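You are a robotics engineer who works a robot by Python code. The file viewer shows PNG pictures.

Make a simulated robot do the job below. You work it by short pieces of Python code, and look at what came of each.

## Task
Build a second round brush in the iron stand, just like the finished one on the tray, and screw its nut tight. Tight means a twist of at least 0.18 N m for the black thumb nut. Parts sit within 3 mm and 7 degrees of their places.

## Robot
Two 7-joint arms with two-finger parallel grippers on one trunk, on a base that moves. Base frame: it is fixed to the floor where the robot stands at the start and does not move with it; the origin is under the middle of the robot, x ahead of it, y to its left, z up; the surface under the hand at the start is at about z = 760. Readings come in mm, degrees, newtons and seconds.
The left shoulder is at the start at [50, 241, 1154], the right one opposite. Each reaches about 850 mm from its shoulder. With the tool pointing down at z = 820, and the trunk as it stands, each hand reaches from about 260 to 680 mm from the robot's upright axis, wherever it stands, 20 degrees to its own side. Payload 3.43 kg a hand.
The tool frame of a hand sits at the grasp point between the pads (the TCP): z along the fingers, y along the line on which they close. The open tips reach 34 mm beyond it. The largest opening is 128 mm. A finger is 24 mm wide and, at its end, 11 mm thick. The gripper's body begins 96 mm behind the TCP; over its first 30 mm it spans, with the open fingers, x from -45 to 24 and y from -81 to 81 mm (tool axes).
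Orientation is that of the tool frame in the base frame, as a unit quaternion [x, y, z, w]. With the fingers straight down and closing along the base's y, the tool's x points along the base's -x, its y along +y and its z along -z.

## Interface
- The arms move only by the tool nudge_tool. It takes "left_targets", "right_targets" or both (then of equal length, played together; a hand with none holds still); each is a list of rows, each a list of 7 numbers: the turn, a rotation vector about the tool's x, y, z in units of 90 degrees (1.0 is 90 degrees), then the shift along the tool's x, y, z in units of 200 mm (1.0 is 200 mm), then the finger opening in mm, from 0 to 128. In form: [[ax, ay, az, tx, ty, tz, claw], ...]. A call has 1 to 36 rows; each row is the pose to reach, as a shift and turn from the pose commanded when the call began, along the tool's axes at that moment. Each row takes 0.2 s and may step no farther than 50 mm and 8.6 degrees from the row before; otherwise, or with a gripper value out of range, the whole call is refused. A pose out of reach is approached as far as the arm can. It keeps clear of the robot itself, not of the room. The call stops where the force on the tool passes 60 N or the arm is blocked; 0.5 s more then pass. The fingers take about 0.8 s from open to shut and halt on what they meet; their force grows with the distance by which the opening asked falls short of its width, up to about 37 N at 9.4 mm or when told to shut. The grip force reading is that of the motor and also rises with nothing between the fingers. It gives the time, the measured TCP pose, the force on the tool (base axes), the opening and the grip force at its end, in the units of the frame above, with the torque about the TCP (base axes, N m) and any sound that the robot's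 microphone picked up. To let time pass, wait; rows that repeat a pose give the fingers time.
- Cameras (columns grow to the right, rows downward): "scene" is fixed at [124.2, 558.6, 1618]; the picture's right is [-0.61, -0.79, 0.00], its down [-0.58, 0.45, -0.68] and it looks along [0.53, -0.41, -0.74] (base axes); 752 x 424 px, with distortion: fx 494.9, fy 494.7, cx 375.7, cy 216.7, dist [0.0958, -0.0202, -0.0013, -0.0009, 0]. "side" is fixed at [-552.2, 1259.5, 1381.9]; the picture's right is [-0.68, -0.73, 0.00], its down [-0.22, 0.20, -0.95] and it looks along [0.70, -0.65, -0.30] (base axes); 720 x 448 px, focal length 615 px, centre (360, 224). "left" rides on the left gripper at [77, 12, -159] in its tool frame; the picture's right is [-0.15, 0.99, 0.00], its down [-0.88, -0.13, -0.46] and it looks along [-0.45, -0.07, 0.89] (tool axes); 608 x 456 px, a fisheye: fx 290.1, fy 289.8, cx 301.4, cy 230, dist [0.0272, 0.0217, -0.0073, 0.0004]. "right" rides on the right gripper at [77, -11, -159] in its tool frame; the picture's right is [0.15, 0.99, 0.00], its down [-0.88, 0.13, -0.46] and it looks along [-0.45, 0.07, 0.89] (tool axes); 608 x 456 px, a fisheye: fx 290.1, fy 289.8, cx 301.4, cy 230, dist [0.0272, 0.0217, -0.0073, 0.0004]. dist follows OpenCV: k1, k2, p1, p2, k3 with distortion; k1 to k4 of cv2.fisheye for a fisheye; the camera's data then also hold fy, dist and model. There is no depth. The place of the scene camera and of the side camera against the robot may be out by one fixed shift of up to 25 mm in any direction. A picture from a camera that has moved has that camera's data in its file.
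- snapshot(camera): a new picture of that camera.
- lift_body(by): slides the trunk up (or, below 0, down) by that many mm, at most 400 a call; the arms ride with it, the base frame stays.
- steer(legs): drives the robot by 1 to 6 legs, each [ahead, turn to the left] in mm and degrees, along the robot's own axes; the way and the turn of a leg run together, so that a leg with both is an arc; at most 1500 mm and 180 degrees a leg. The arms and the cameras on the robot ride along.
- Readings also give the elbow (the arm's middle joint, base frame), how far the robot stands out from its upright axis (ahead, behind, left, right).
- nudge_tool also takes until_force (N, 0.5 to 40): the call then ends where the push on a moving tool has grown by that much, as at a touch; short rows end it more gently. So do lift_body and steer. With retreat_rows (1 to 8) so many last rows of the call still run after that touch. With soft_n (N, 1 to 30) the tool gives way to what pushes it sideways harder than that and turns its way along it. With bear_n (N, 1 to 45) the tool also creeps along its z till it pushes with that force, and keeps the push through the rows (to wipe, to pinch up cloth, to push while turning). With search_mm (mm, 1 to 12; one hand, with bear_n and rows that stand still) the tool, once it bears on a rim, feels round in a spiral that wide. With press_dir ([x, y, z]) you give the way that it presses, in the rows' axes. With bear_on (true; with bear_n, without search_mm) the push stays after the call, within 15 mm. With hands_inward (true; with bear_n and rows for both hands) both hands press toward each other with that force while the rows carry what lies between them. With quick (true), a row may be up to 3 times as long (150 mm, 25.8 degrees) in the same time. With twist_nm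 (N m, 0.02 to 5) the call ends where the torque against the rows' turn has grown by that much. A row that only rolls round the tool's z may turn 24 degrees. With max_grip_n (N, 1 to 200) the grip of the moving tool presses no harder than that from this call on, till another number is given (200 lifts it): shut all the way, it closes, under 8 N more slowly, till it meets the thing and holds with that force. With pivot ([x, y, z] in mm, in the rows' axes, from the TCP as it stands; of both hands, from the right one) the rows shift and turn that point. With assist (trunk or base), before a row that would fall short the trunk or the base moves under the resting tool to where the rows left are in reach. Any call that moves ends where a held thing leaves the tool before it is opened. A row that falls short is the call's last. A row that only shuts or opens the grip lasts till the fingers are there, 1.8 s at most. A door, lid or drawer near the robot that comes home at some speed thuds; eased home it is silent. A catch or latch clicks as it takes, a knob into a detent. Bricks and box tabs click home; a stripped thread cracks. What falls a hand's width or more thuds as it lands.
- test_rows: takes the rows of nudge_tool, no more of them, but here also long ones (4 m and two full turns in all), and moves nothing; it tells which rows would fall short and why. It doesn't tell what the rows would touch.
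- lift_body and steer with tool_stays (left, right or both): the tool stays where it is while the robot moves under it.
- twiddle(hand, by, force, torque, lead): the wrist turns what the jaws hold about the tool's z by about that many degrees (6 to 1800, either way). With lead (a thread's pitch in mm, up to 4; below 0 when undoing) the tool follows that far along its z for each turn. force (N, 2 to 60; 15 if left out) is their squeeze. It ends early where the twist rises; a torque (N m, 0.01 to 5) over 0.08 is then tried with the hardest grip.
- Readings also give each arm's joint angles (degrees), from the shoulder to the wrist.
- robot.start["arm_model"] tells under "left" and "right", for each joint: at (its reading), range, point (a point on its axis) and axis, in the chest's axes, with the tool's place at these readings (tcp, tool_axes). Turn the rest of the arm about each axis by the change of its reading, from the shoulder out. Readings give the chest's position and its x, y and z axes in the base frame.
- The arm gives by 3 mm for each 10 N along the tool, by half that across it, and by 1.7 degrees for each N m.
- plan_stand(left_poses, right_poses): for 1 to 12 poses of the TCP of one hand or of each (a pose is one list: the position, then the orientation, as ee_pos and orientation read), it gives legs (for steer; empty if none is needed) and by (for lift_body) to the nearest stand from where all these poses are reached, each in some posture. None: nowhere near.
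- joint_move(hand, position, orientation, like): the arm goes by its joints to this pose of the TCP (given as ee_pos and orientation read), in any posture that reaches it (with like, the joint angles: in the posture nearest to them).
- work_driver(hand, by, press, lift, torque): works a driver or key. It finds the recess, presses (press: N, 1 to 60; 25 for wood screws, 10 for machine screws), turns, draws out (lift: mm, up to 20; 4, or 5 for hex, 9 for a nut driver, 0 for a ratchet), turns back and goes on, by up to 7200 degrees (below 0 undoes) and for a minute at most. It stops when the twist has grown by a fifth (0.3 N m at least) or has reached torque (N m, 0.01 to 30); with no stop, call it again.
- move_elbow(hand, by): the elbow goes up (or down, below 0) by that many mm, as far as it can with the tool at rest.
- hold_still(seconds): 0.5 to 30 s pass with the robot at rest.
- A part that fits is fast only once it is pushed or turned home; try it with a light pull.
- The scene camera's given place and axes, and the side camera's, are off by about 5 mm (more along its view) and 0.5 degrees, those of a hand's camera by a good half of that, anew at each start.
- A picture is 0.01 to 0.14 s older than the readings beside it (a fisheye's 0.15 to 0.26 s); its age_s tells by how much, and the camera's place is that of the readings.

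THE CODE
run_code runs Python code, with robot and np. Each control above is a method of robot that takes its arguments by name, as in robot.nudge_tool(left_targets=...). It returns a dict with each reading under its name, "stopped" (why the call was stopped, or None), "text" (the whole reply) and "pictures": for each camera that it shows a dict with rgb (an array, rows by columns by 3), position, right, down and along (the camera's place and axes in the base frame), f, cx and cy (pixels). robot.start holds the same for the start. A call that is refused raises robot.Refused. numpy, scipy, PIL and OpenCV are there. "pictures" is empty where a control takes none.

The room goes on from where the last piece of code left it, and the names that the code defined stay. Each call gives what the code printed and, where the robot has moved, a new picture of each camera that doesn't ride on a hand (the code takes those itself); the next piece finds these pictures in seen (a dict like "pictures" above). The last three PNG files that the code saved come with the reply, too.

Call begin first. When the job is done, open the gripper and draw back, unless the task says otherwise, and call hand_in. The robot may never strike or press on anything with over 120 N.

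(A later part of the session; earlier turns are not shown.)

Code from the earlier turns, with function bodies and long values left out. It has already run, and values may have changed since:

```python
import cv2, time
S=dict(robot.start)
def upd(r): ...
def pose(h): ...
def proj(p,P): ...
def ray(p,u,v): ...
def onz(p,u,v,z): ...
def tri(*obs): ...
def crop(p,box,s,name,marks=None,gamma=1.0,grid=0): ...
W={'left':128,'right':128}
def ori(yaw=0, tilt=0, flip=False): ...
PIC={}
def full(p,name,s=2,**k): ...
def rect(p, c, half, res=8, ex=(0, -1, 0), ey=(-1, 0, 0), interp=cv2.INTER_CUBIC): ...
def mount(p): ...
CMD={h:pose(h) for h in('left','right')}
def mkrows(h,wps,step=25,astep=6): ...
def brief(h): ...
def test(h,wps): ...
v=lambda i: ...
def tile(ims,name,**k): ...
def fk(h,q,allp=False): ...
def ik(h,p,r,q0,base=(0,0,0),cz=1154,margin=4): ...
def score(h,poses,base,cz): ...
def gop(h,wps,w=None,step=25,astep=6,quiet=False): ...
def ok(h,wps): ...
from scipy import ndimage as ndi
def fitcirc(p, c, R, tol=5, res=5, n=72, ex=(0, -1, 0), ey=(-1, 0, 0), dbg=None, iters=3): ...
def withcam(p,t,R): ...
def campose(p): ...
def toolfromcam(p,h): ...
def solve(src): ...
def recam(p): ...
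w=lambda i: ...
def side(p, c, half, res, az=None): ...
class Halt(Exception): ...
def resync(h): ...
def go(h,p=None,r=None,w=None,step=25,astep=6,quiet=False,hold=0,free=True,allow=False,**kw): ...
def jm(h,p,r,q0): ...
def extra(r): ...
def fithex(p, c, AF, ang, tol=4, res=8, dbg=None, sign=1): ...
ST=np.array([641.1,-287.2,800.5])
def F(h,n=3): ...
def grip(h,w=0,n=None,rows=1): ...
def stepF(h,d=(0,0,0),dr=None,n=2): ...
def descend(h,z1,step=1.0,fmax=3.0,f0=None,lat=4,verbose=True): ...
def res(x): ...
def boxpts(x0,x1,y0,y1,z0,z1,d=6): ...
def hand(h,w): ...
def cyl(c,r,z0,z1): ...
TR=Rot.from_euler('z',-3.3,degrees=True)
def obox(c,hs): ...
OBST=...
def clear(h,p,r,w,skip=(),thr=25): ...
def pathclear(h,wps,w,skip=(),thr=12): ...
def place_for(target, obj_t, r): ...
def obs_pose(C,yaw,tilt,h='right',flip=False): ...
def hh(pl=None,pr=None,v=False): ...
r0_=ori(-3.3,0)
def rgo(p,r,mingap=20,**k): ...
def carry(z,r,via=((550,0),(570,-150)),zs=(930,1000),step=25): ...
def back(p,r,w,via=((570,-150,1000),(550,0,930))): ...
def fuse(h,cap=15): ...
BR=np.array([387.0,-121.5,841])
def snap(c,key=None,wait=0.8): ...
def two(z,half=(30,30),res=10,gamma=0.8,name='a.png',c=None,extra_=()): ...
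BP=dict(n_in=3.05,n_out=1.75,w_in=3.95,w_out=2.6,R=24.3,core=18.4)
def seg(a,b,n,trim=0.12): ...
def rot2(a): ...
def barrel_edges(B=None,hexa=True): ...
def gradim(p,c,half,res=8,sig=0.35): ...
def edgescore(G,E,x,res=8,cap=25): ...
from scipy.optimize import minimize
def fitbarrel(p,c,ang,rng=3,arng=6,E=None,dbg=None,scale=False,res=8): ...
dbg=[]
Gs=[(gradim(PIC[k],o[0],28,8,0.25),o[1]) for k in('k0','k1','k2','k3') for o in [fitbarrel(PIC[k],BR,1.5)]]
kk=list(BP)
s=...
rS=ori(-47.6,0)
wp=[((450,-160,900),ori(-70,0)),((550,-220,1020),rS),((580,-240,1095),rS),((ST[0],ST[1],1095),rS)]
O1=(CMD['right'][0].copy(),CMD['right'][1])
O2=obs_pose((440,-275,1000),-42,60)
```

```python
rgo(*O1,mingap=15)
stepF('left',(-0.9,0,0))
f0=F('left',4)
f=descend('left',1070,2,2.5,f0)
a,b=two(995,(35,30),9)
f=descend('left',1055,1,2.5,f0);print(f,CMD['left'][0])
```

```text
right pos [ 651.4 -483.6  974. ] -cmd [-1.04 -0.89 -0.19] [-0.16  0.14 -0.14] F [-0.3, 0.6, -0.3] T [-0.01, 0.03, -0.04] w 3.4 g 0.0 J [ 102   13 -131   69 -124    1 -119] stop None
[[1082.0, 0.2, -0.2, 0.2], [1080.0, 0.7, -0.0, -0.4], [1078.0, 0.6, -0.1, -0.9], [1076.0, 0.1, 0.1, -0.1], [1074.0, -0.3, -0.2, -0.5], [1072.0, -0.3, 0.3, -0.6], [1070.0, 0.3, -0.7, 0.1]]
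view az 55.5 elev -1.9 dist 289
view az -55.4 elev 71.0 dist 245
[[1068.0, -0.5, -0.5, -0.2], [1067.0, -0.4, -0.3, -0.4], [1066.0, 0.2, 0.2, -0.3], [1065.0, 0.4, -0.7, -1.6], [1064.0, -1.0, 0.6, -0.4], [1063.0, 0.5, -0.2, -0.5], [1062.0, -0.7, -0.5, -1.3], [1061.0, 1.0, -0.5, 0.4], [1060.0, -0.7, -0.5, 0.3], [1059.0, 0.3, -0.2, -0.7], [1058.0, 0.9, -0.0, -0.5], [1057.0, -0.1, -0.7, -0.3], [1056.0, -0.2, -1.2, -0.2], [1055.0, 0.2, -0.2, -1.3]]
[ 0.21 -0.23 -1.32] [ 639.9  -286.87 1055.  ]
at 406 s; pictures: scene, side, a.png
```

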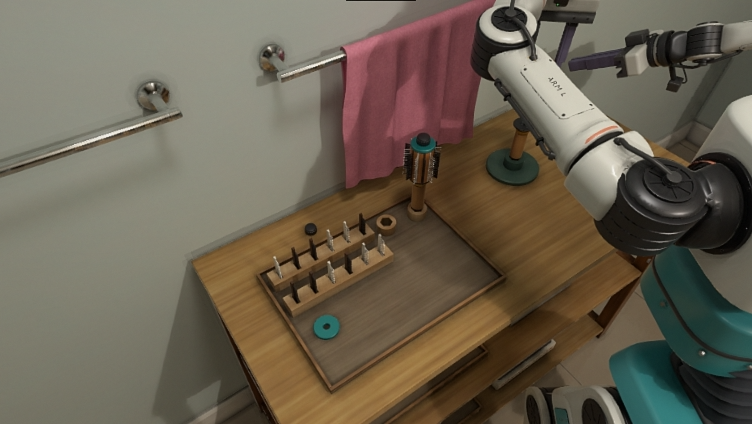

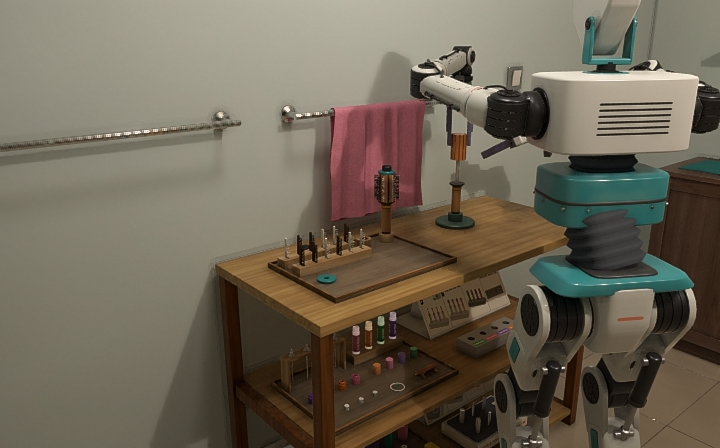

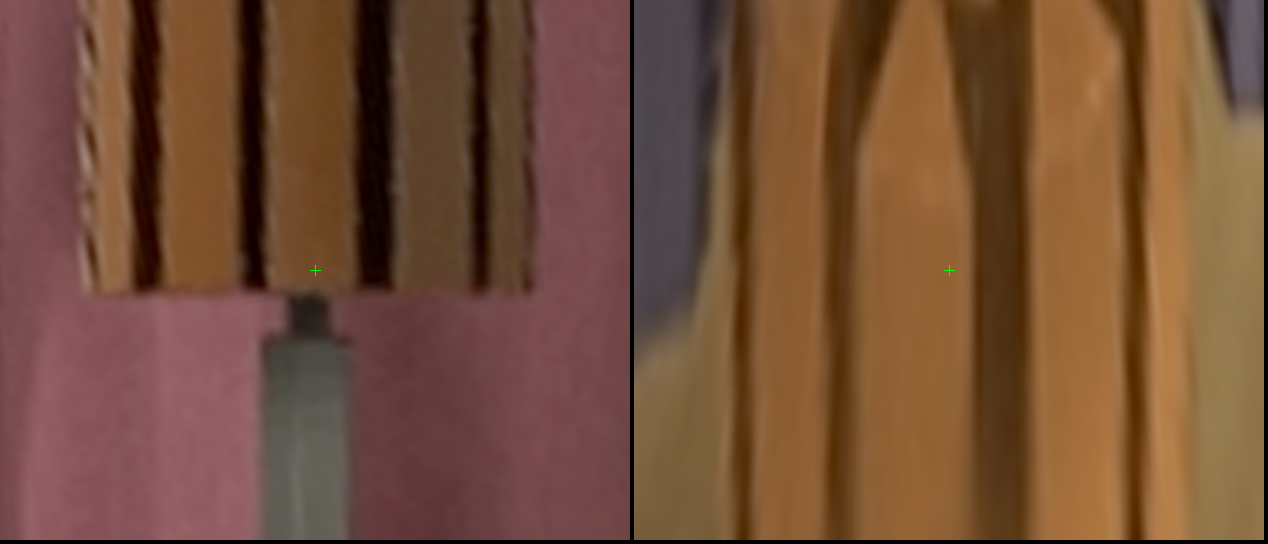

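```python
f=descend('left',986,4,3,f0)
if CMD['left'][0][2]<987: f=descend('left',974,1,2.5,f0)
print(f,CMD['left'][0])
if 976<CMD['left'][0][2]<981:
    stepF('left',(0,0,f[2]*0.3));zB=CMD['left'][0][2]+3;print('barrel top',zB)
    grip('left',72)
    p=snap('left','m0');dbg=[];print(fitbarrel(p,(ST[0],ST[1],zB),-17.6,E=barrel_edges(hexa=False),dbg=dbg,scale=True))
    go('left',(ST[0],ST[1],1055),step=20)
    p=snap('left','m1');print(fitbarrel(p,(ST[0],ST[1],zB),-17.6,E=barrel_edges(hexa=False),dbg=dbg,scale=True))
    a=snap('right',wait=0);tile(dbg+[side(a,(ST[0],ST[1],900),(50,110),4)],'a.png',gamma=0.8)
```

```text
[[1035.0, -0.7, -0.3, -0.4], [1031.0, -0.2, -0.5, -0.2], [1027.0, 0.8, -1.0, -0.7], [1023.0, -0.6, -0.4, -0.4], [1019.0, 0.5, -0.1, -0.1], [1015.0, 0.6, -0.2, -1.0], [1011.0, 0.5, -0.4, -0.2], [1007.0, 0.4, 0.5, -0.3], [1003.0, 0.0, 1.0, -1.0], [999.0, 0.8, -0.4, -0.7], [995.0, 0.5, -0.6, -0.7], [991.0, 0.0, -0.3, 0.5], [987.0, 0.5, -0.4, 0.6], [986.0, -0.4, 0.2, -0.2]]
[[985.0, -0.5, 0.4, 0.5], [984.0, 0.6, -0.0, -0.7], [983.0, 0.2, -0.0, -0.2], [982.0, -0.6, 0.1, -0.1], [981.0, -0.1, -0.8, 0.3], [980.0, -0.2, 0.1, -0.3], [979.0, -0.7, -0.5, -0.4], [978.0, -0.1, 0.9, 0.1], [977.0, -0.2, -0.6, 0.3], [976.0, 0.7, 0.2, 2.2], [975.0, 0.3, 0.2, 4.3]]
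[0.29 0.2  4.28] [ 639.9  -286.87  975.  ]
at 424 s; pictures: scene, side
```

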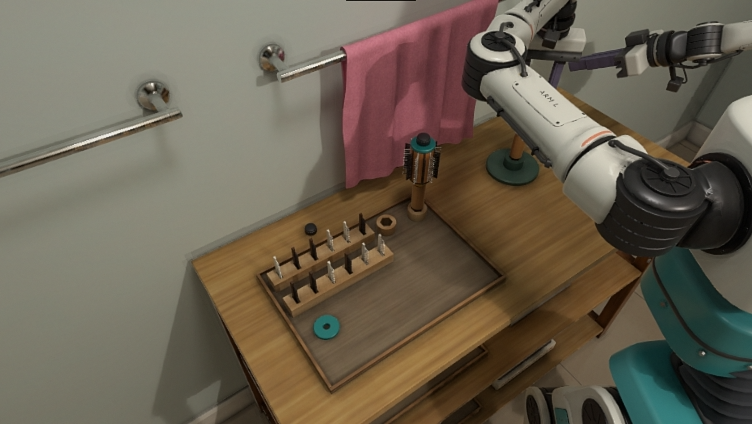

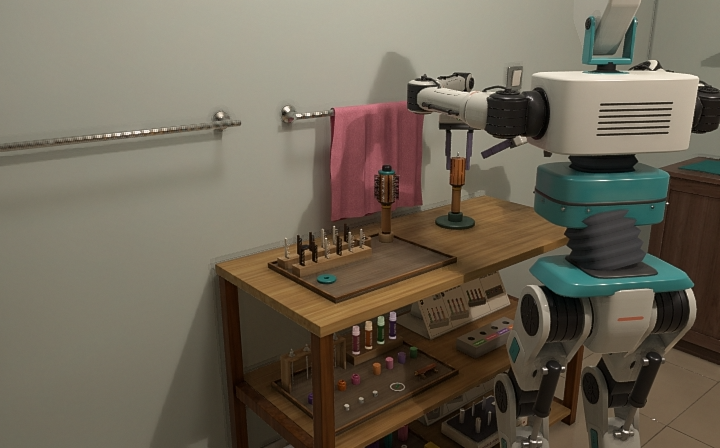

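```python
stepF('left',(0,0,1.4));zB=CMD['left'][0][2]+3;print('barrel top',zB)
grip('left',72)
EB=barrel_edges(hexa=False)
p=snap('left','m0');dbg=[];print(fitbarrel(p,(ST[0],ST[1],zB),-17.6,E=EB,dbg=dbg,scale=True))
go('left',(ST[0],ST[1],1055),step=20)
p=snap('left','m1');print(fitbarrel(p,(ST[0],ST[1],zB),-17.6,E=EB,dbg=dbg,scale=True))
a=snap('right',wait=0);tile(dbg+[side(a,(ST[0],ST[1],900),(50,110),4)],'a.png',gamma=0.8)
OBST['barrel']=cyl(ST,43,900,981)
```

```text
barrel top 979.4
left pos [ 639.7 -286.6  976.8] -cmd [-0.2   0.27  0.4 ] [-0.14 -0.06 -0.18] F [0.7, 0.2, 0.1] T [0.01, -0.01, -0.01] w 71.9 g 0.1 J [ 93  26 -90  67  92 -92  28] stop None
(array([ 640.63, -287.38,  979.4 ]), np.float64(-17.93), np.float64(0.797), np.float64(1.0074))
left pos [ 641.9 -284.4 1055.3] -cmd [0.8 2.8 0.3] [-0.25 -0.02 -0.18] F [0.6, -0.8, 0.0] T [0.0, 0.04, 0.01] w 71.9 g 0.1 J [ 100   24  -88   62   96 -100   25] stop None
(array([ 639.18, -288.91,  979.4 ]), np.float64(-17.68), np.float64(0.889), np.float64(1.0181))
at 428 s; pictures: scene, side, a.png
```

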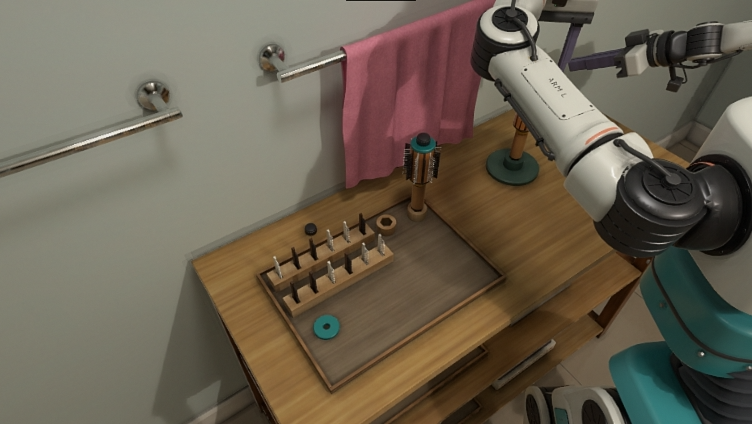

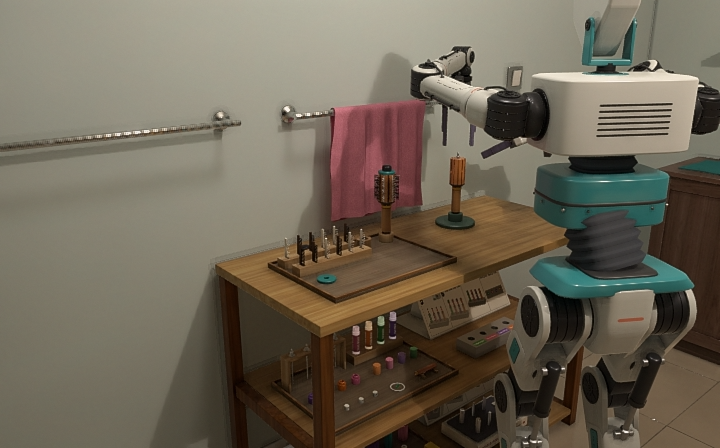

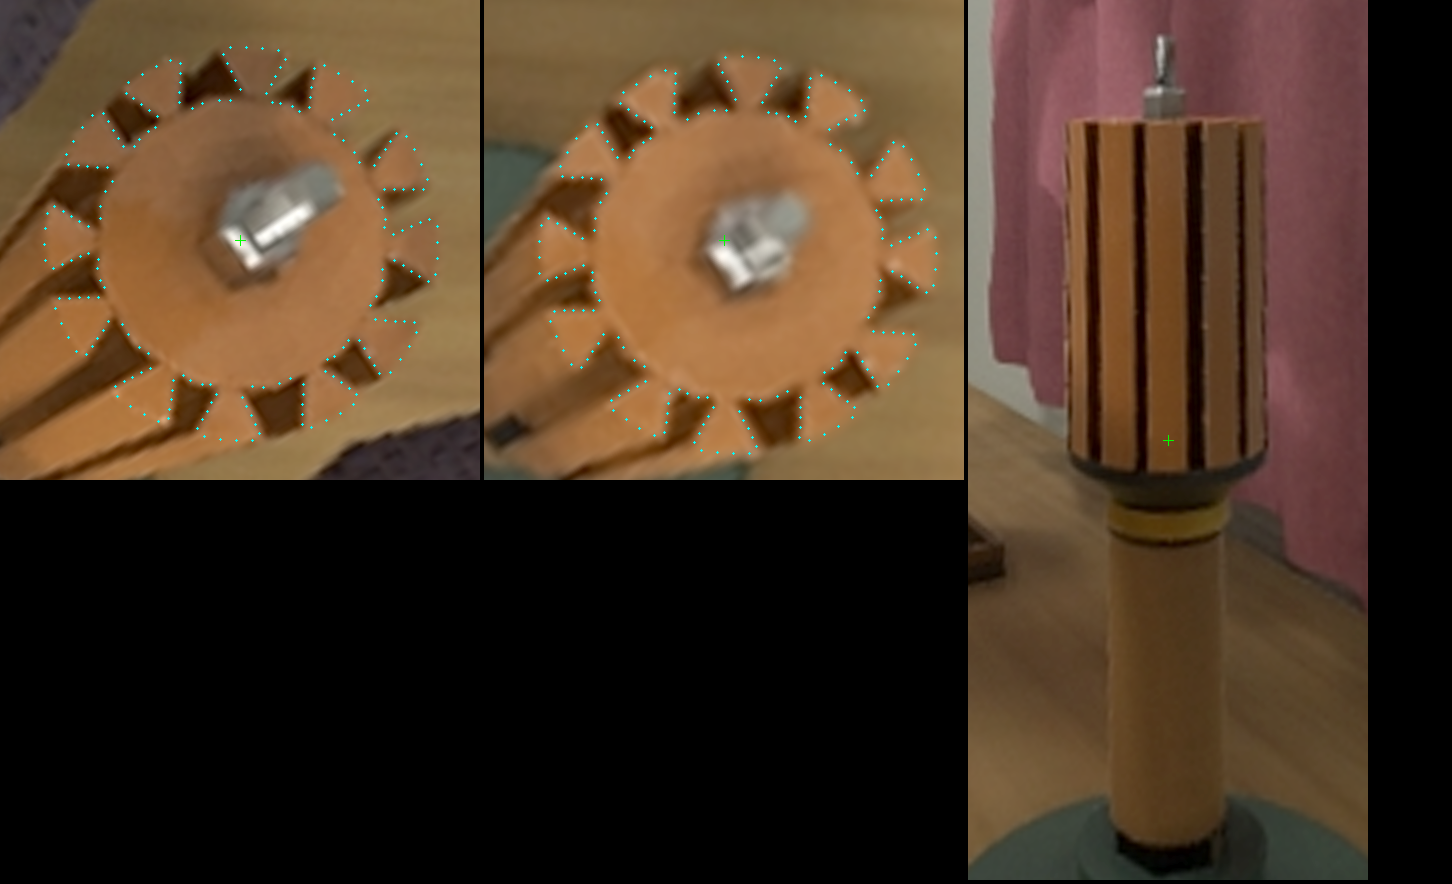

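```python
rF=ori(-183.3,0)
wp=[((590,-230,1055),ori(-47.6,0)),((560,-120,1000),ori(-70,0)),((535,20,930),ori(-90,0)),((530,190,900),ori(-130,0)),((546,205,900),rF),((546,205,815),rF)]
pathclear('left',wp,20)
if ok('left',wp):
    gop('left',wp,w=20);print(S['left_elbow'])
    p=snap('left','n0')
    go('left',(547,245,815));p=snap('left','n1')
    go('left',(545,170,815));p=snap('left','n2')
    tile([rect(PIC[k],(621,213,847),(75,22),11) for k in('n2','n0','n1')],'a.png',cols=1,gamma=0.7)
```

```text
left pos [544.2 207.9 816.2] -cmd [-1.8  2.9  1.2] [ 0.01  0.23 -0.02] F [-0.3, 0.5, 0.0] T [-0.02, 0.02, -0.01] w 19.7 g 0.1 J [  77  111 -106  115   82  -62 -144] stop None
[330.0, 358.7, 1194.5]
left pos [546.6 246.1 816.9] -cmd [-0.4  1.1  1.9] [-0.11  0.22 -0.02] F [0.2, -0.7, -0.2] T [0.01, -0.02, 0.04] w 19.7 g 0.1 J [  76  115 -106  111   85  -61 -152] stop None
left pos [545.6 169.8 817.7] -cmd [ 0.6 -0.2  2.7] [0.12 0.08 0.1 ] F [0.0, -0.6, 0.1] T [0.04, -0.01, -0.01] w 19.7 g 0.0 J [  74  107 -102  119   80  -64 -136] stop None
at 443 s; pictures: scene, side, a.png
```

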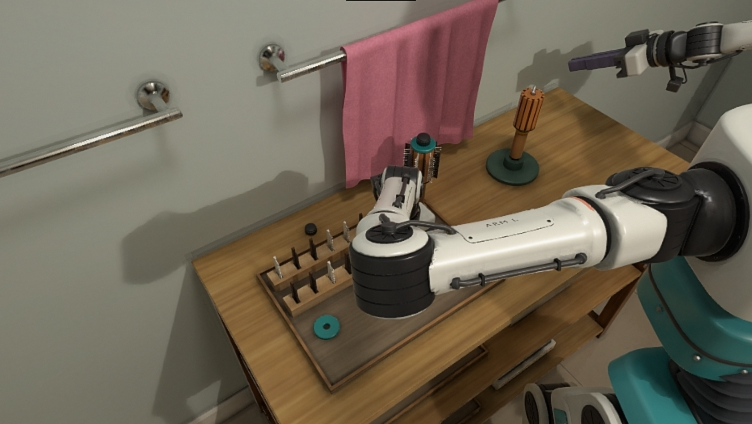

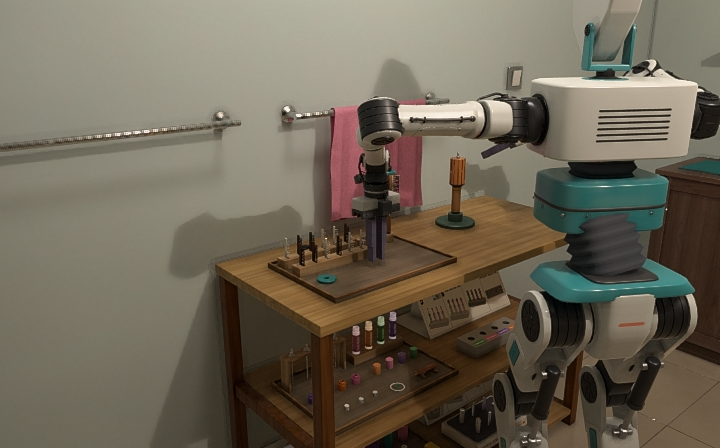

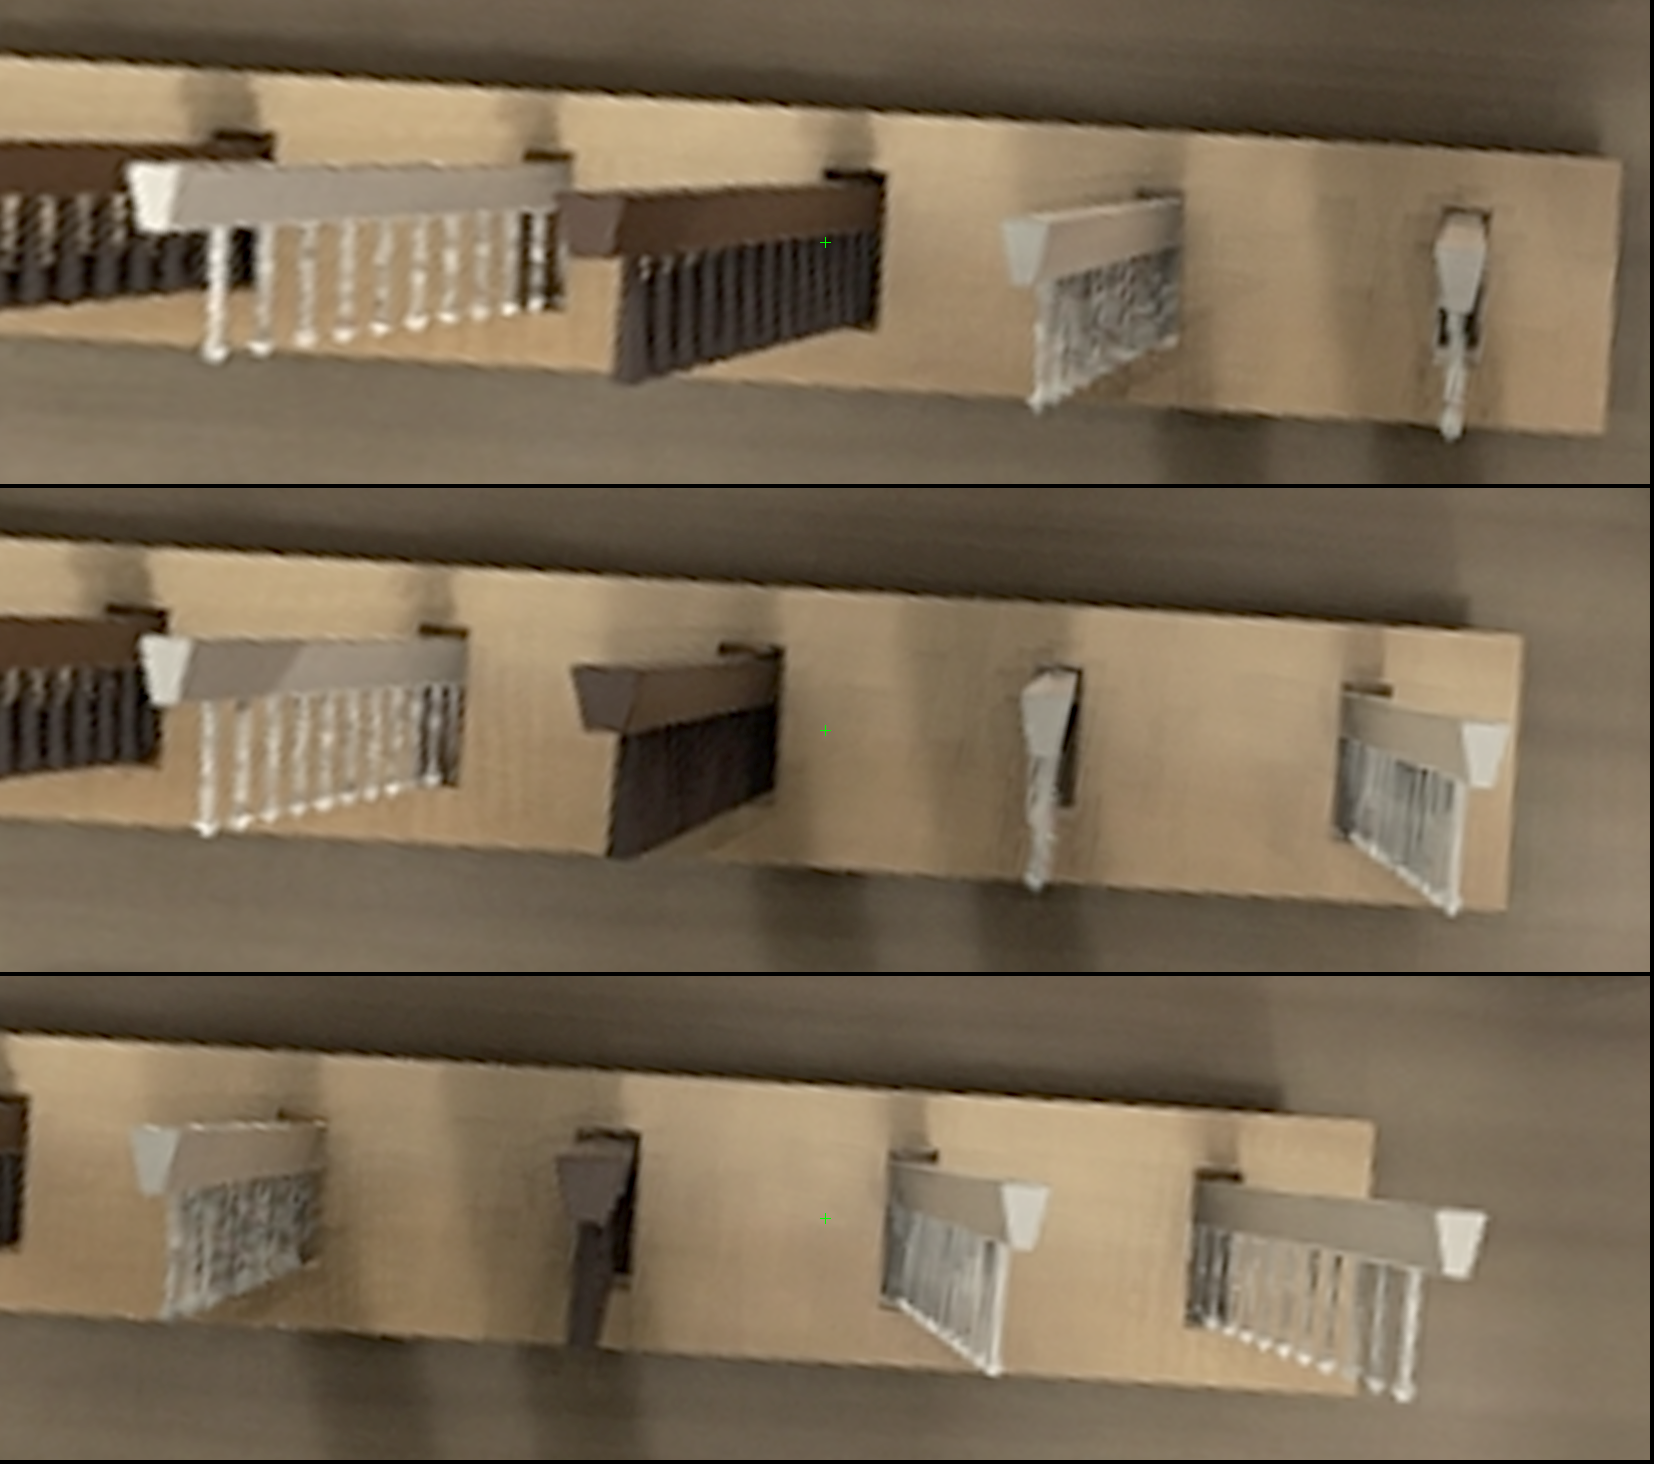

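```python
U=TR.apply([1,0,0]);V=TR.apply([0,1,0])
STR={}
for i,c in enumerate('WWBWBB'):STR['f%d'%i]=(np.array([618.8,154.0,847])+40*i*V,c)
for i,c in enumerate('BWWBBW'):STR['r%d'%i]=(np.array([618.8,154.0,847])+40*i*V+70*U,c)
tile([rect(PIC[k],(660,250,847),(125,55),5.5) for k in('p2',)]+[crop(PIC[k],(150,100,450,250),4.5,None,marks=proj(PIC[k],[v[0] for v in STR.values()])) for k in('w1','w2')],'a.png',cols=1,gamma=0.8)
for n,(c,col) in STR.items():
    p_=c-6.1*U+[0,0,19]
    print(n,col,clear('left',p_,rF,20,('rackF','rackB'),15),end=' ');print(ok('left',[((546,170,940),rF),(p_+[0,0,70],rF),(p_,rF)]))
```

```text
f0 W [] True
f1 W [] True
f2 B [] True
f3 W [] True
f4 B [] True
f5 B [] left hand would fall short: row 2, 3 (row 2: joint 7 at its end (1 is at the shoulder); short by 26.0 mm and 0.0 degrees; another posture of the arm reaches the last pose; with assist the robot looks for a place from which the rows are in reach)
False
r0 B [('cam', 'towel', 0)] True
r1 W [('cam', 'towel', 8)] True
r2 W [] True
r3 B [] True
r4 B [] left hand would fall short: row 2, 3 (row 2: joint 7 at its end (1 is at the shoulder); short by 10.0 mm and 0.0 degrees; another posture of the arm reaches the last pose; with assist the robot looks for a place from which the rows are in reach)
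False
r5 W [] left hand would fall short: row 2, 3 (row 2: joint 7 at its end (1 is at the shoulder); short by 48.0 mm and 0.0 degrees; another posture of the arm reaches the last pose; with assist the robot looks for a place from which the rows are in reach)
False
at 443 s; pictures: scene, side
```

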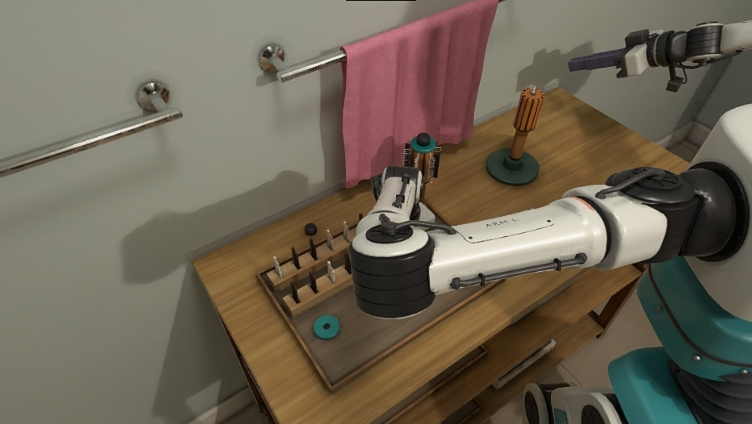

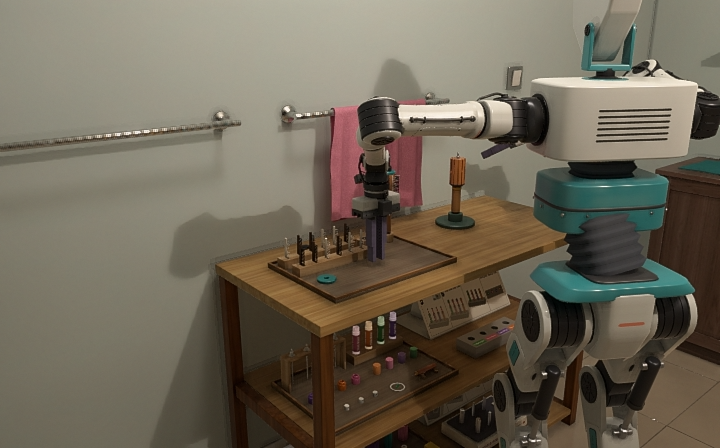

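```python
SP={'W':(4.5,2.3,5.75),'B':(6.2,3.8,5.75)}
def trap_edges(col):
    b,f_,d=SP[col]   # local x = away from bristles (back), origin at the centre of the back edge
    return np.vstack([seg((0,-b/2),(0,b/2),5),seg((0,b/2),(-d,f_/2),5),seg((0,-b/2),(-d,-f_/2),5),seg((-d,-f_/2),(-d,f_/2),2,0.3)])
def fittop(p,c,col,ang=-3.3,rng=3,dbg=None,res=12):
    c=np.array(c,float);E=trap_edges(col);G=gradim(p,c,14,res,0.3);cap=12 if col=='B' else 30
    best=max((edgescore(G,E,np.array([a,b,ang]),res,cap),a,b) for a in np.arange(-rng,rng+.1,0.2) for b in np.arange(-rng,rng+.1,0.2))
    if dbg is not None:
        im=G[0].copy();m=(im.shape[0]-1)/2;im=(255*(im/255.)**0.6).astype(np.uint8)
        for a in E[:,:2]@rot2(ang).T+best[1:]: cv2.circle(im,(int(round(m-a[1]*res)),int(round(m-a[0]*res))),1,(255,0,0),-1)
        dbg.append(im)
    return c+[best[1],best[2],0],round(best[0],2)
def hover(n,flip=True):
    c,col=STR[n];bk=c+2.9*U;r=rF if flip else r0_
    p_=bk-9*U+[0,0,40]
    z=max(CMD['left'][0][2],905)
    wp=[((*CMD['left'][0][:2],z),CMD['left'][1]),((*p_[:2],z),r),(p_,r)]
    bad=pathclear('left',wp,20,thr=3)
    if bad or not ok('left',wp):raise Halt('path')
    gop('left',wp,w=20,quiet=True)
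    p=snap('left','t0');dbg=[];o=fittop(p,bk,col,dbg=dbg);print(n,col,'back edge',o,'expected',bk)
    return o[0],dbg
bk,dbg=hover('f2')
tile(dbg+[crop(PIC['t0'],(260,130,350,240),6,None,grid=10,gamma=0.7)],'a.png')
```

```text
near {('tip', 'rackF'): (3, array([617., 234., 887.]))}
Traceback (most recent call last):
  File "code63", line 24, in <module>
    bk,dbg=hover('f2')
           ~~~~~^^^^^^
  File "code63", line 20, in hover
    if bad or not ok('left',wp):raise Halt('path')
                                ^^^^^^^^^^^^^^^^^^
Halt: path
at 443 s; pictures: none, as the robot has not moved
```

```python
def hover(n,flip=True):
    c,col=STR[n];bk=c+2.9*U;r=rF if flip else r0_
    p_=bk-9*U+[0,0,40]
    z=max(CMD['left'][0][2],905)
    wp=[((*CMD['left'][0][:2],z),CMD['left'][1]),((*p_[:2],z),r),(p_,r)]
    bad=pathclear('left',wp,20,thr=2)
    if bad or not ok('left',wp):raise Halt('path')
    gop('left',wp,w=20,quiet=True)
    p=snap('left','t0');dbg=[];o=fittop(p,bk,col,dbg=dbg);print(n,col,'back edge',o,'expected',bk)
    return o[0],dbg
bk,dbg=hover('f2')
tile(dbg+[crop(PIC['t0'],(260,130,350,240),6,None,grid=10,gamma=0.7)],'a.png')
```

```text
f2 B back edge (array([625.3, 233.9, 847. ]), np.float64(1.0)) expected [626.3 233.7 847. ]
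at 447 s; pictures: scene, side, a.png
```

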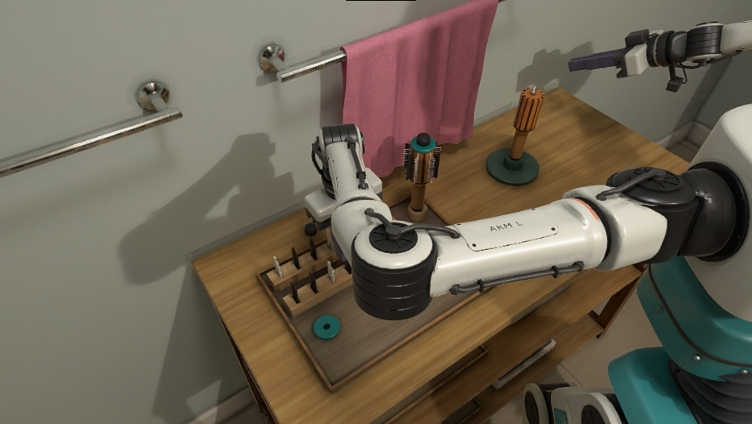

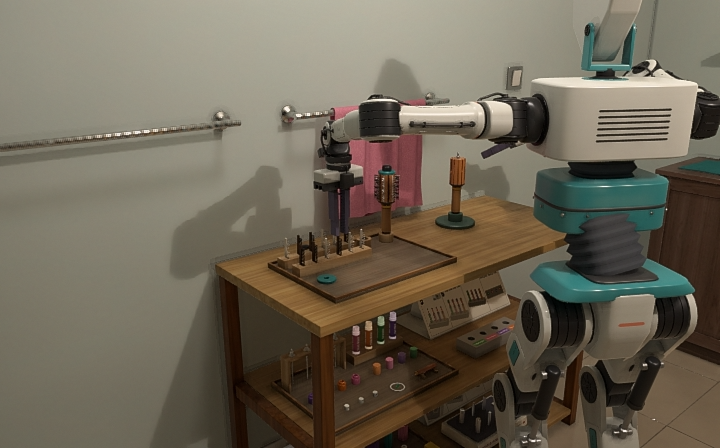

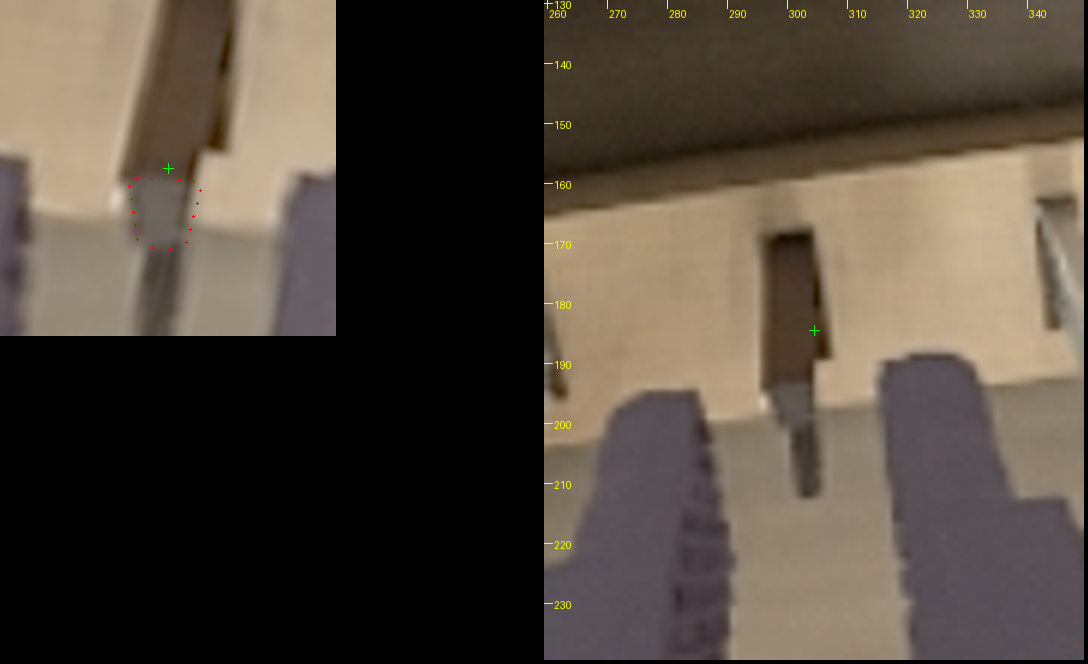

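```python
def fittop(p,c,col,ang=-3.3,rng=3,dbg=None,res=12):
    c=np.array(c,float);E=trap_edges(col);G=gradim(p,c,14,res,0.3);cap=60
    best=max((edgescore(G,E,np.array([a,b,ang]),res,cap),a,b) for a in np.arange(-rng,rng+.1,0.15) for b in np.arange(-rng,rng+.1,0.15))
    if dbg is not None:
        im=G[0].copy();m=(im.shape[0]-1)/2;im=(255*(im/255.)**0.6).astype(np.uint8)
        for a in E[:,:2]@rot2(ang).T+best[1:]: cv2.circle(im,(int(round(m-a[1]*res)),int(round(m-a[0]*res))),1,(255,0,0),-1)
        dbg.append(im)
    return c+[best[1],best[2],0],round(best[0],2)
dbg=[];bk,sc=fittop(PIC['t0'],bk,'B',dbg=dbg);print(bk,sc)
go('left',bk-9*U+[0,0,19],step=7,free=False)
p=snap('left','t1');bk,sc=fittop(p,bk,'B',dbg=dbg);print(bk,sc,'in tool',rF.inv().apply(bk-CMD['left'][0]))
f0=F('left',4)
grip('left',0,n=25);print(F('left',4)-f0)
p=snap('left','t2');pG=CMD['left'][0].copy()
go('left',pG+[0,0,6],step=2,free=False,quiet=True);f=F('left')-f0;print(f)
if abs(f).max()<2.5:
    go('left',pG+[0,0,35],step=5,free=False);print(F('left')-f0)
p=snap('left','t3')
tile(dbg+[crop(PIC[k],(275,145,330,240),8,None,grid=10,gamma=0.7) for k in('t1','t2','t3')],'a.png',cols=5,cross=False) if 0 else tile([crop(PIC[k],(275,145,330,240),9,None,grid=10,gamma=0.7) for k in('t1','t2','t3')]+dbg,'a.png',cols=3,cross=False)
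```

```text
[625.3 234.2 847. ] 0.71
left pos [616.4 234.9 865.8] -cmd [ 0.08  0.18 -0.2 ] [-0.1   0.22 -0.02] F [-0.4, 0.4, -0.3] T [-0.04, -0.02, 0.06] w 19.7 g 0.0 J [  75  107  -92  101   91  -73 -156] stop None
[625.75 234.8  847.  ] 0.71 in tool [ 9.41 -0.62 19.  ]
left pos [616.3 234.8 866. ] -cmd [-0.02  0.08  0.  ] [ 0.01  0.21 -0.02] F [0.0, 0.3, -0.4] T [0.02, -0.02, 0.04] w 5.5 g 23.0 J [  75  107  -92  101   91  -73 -155] stop None
[-0.02 -0.29 -0.07]
[-0.21  0.74  0.12]
left pos [616.7 234.8 902.3] -cmd [0.38 0.08 1.3 ] [-0.1   0.22 -0.02] F [-1.1, 0.0, -0.4] T [-0.01, 0.02, 0.01] w 5.5 g 22.9 J [  76  108  -87  102   92  -80 -156] stop None
[0.17 0.09 0.23]
at 458 s; pictures: scene, side, a.png
```

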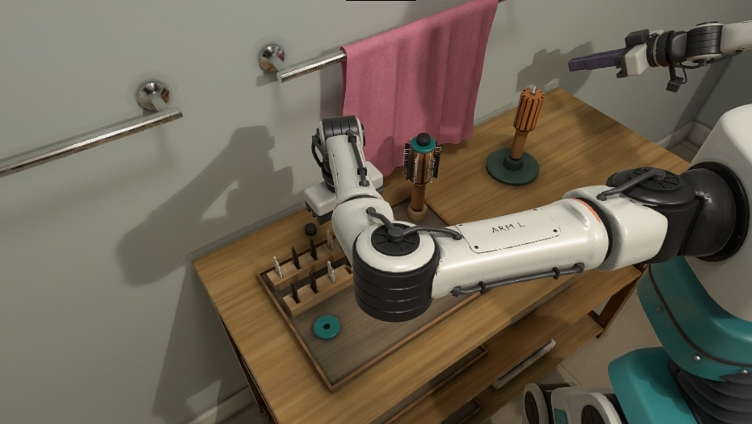

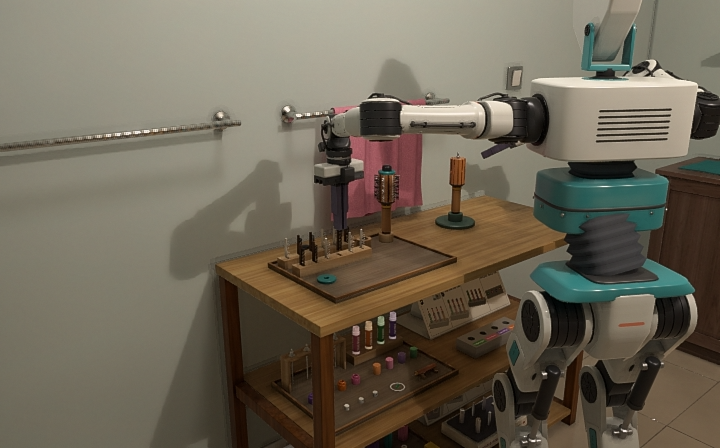

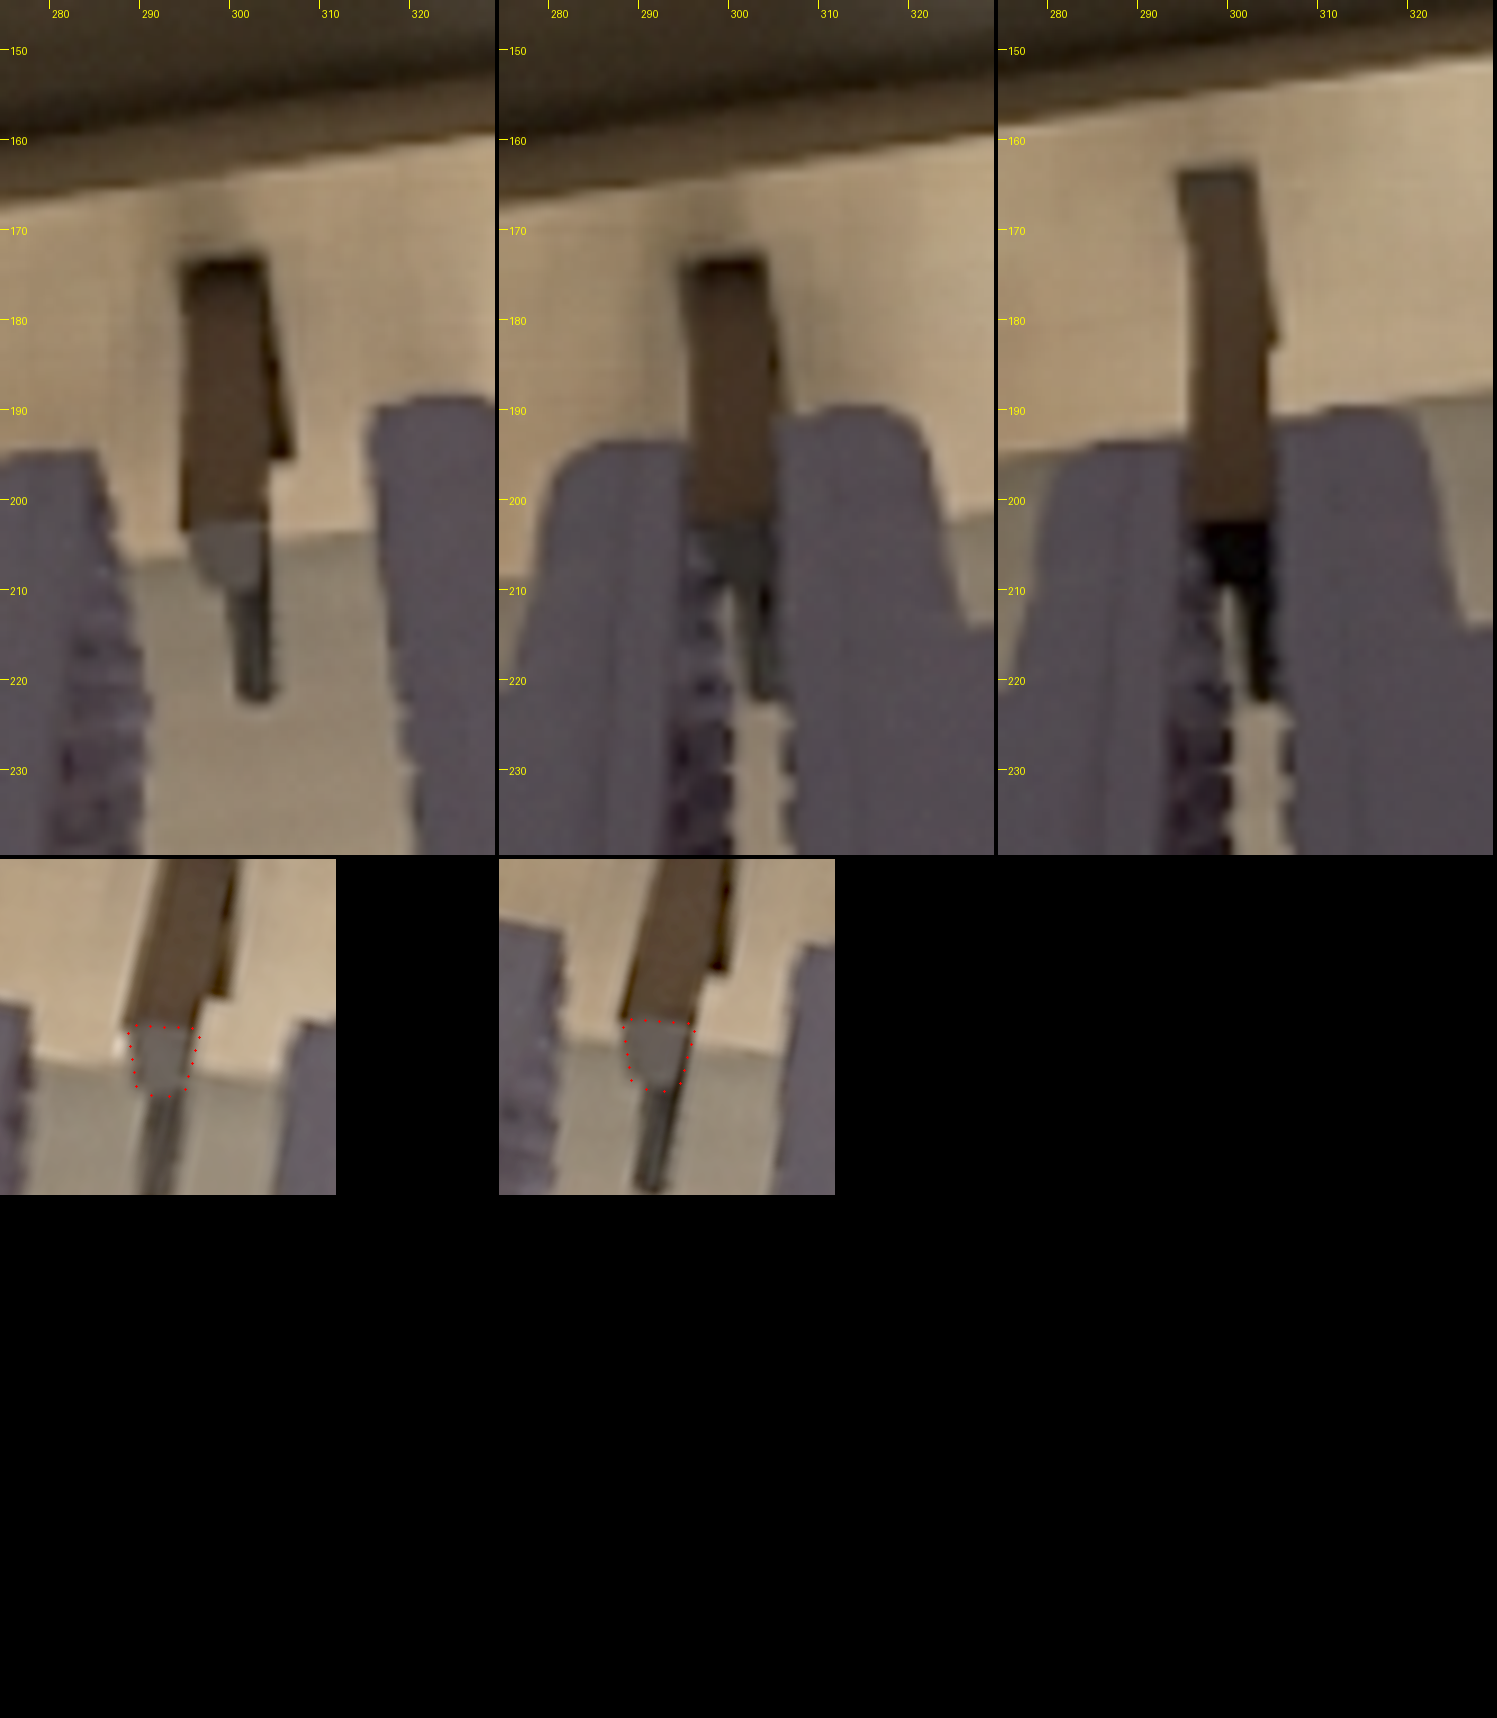

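```python
def yawof(r): 
    x=r.apply([-1,0,0]);return np.degrees(np.arctan2(x[1],x[0]))
YAW=-183.3
def route(pts,y0,y1,w=None,step=25,check=True):
    # vertical hand; yaw runs (unwrapped) from y0 to y1 along the points
    global YAW
    P=[CMD['left'][0]]+[np.array(a,float) for a in pts];L=np.r_[0,np.cumsum([np.linalg.norm(P[i+1]-P[i]) for i in range(len(pts))])]
    wp=[(P[i],ori(y0+(y1-y0)*L[i]/L[-1],0)) for i in range(1,len(P))]
    ww=W['left'] if w is None else w
    bad=pathclear('left',wp,max(ww,S['left_width']),thr=10)
    if any(v[0]<5 for v in bad.values()) or not ok('left',wp):raise Halt('path')
    g=min(hh(q,None) for q in wp[-3:])
    if g<25: raise Halt('hands %d'%g)
    gop('left',wp,w=ww,step=step,quiet=True);YAW=y1
def trunk(z=1215):
    d=z-S['chest position'][2]
    if abs(d)>12:
        r=upd(robot.lift_body(by=float(d),tool_stays='both'));extra(r);brief('left');brief('right')
go('left',pG+[0,0,100],quiet=True)
route([(560,190,966)],-183.3,-170)
p=snap('left','t4')
BC=np.array([640.3,-287.6,980.]);BA=-17.8
phi=BA-30
def slot_tcp(phi,bot,r_=19.0,flip=True,gap=3.0):
    rr=ori(phi if flip else phi-180,0);tg=BC+r_*np.array([np.cos(np.radians(phi)),np.sin(np.radians(phi)),0])+[0,0,gap]
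    return tg-rr.apply(bot),rr
bot=np.array([9.3,0,98.7]);pS,rS=slot_tcp(phi,bot)
route([(540,60,980),(560,-120,1040),(600,-230,1112),(pS[0],pS[1],1112)],-170,phi)
go('left',pS+[0,0,5],rS,step=10,free=False);print(S['chest position'])
a=snap('right','oR');b=snap('left','oL',0)
def toolrect(p,c,half,res):
    t,R=p['cmd'];return rect(p,t+R.apply(c),half,res,R.apply([0,-1,0]),R.apply([1,0,0]))
tile([toolrect(PIC['t4'],bot,(20,20),14),toolrect(b,bot,(20,20),14),side(a,pS+rS.apply(bot),(30,30),9.3)],'a.png',gamma=0.8)
```

```text
left pos [ 658.2 -308.6 1086.8] -cmd [-1.11 -0.04  0.1 ] [ 0.09  0.21 -0.1 ] F [-0.2, -1.0, -0.7] T [0.01, -0.01, 0.02] w 5.5 g 22.0 J [ 104   16  -90   47   97 -102   18] stop None
[62.8, -107.8, 1185.9]
at 469 s; pictures: scene, side, a.png
```

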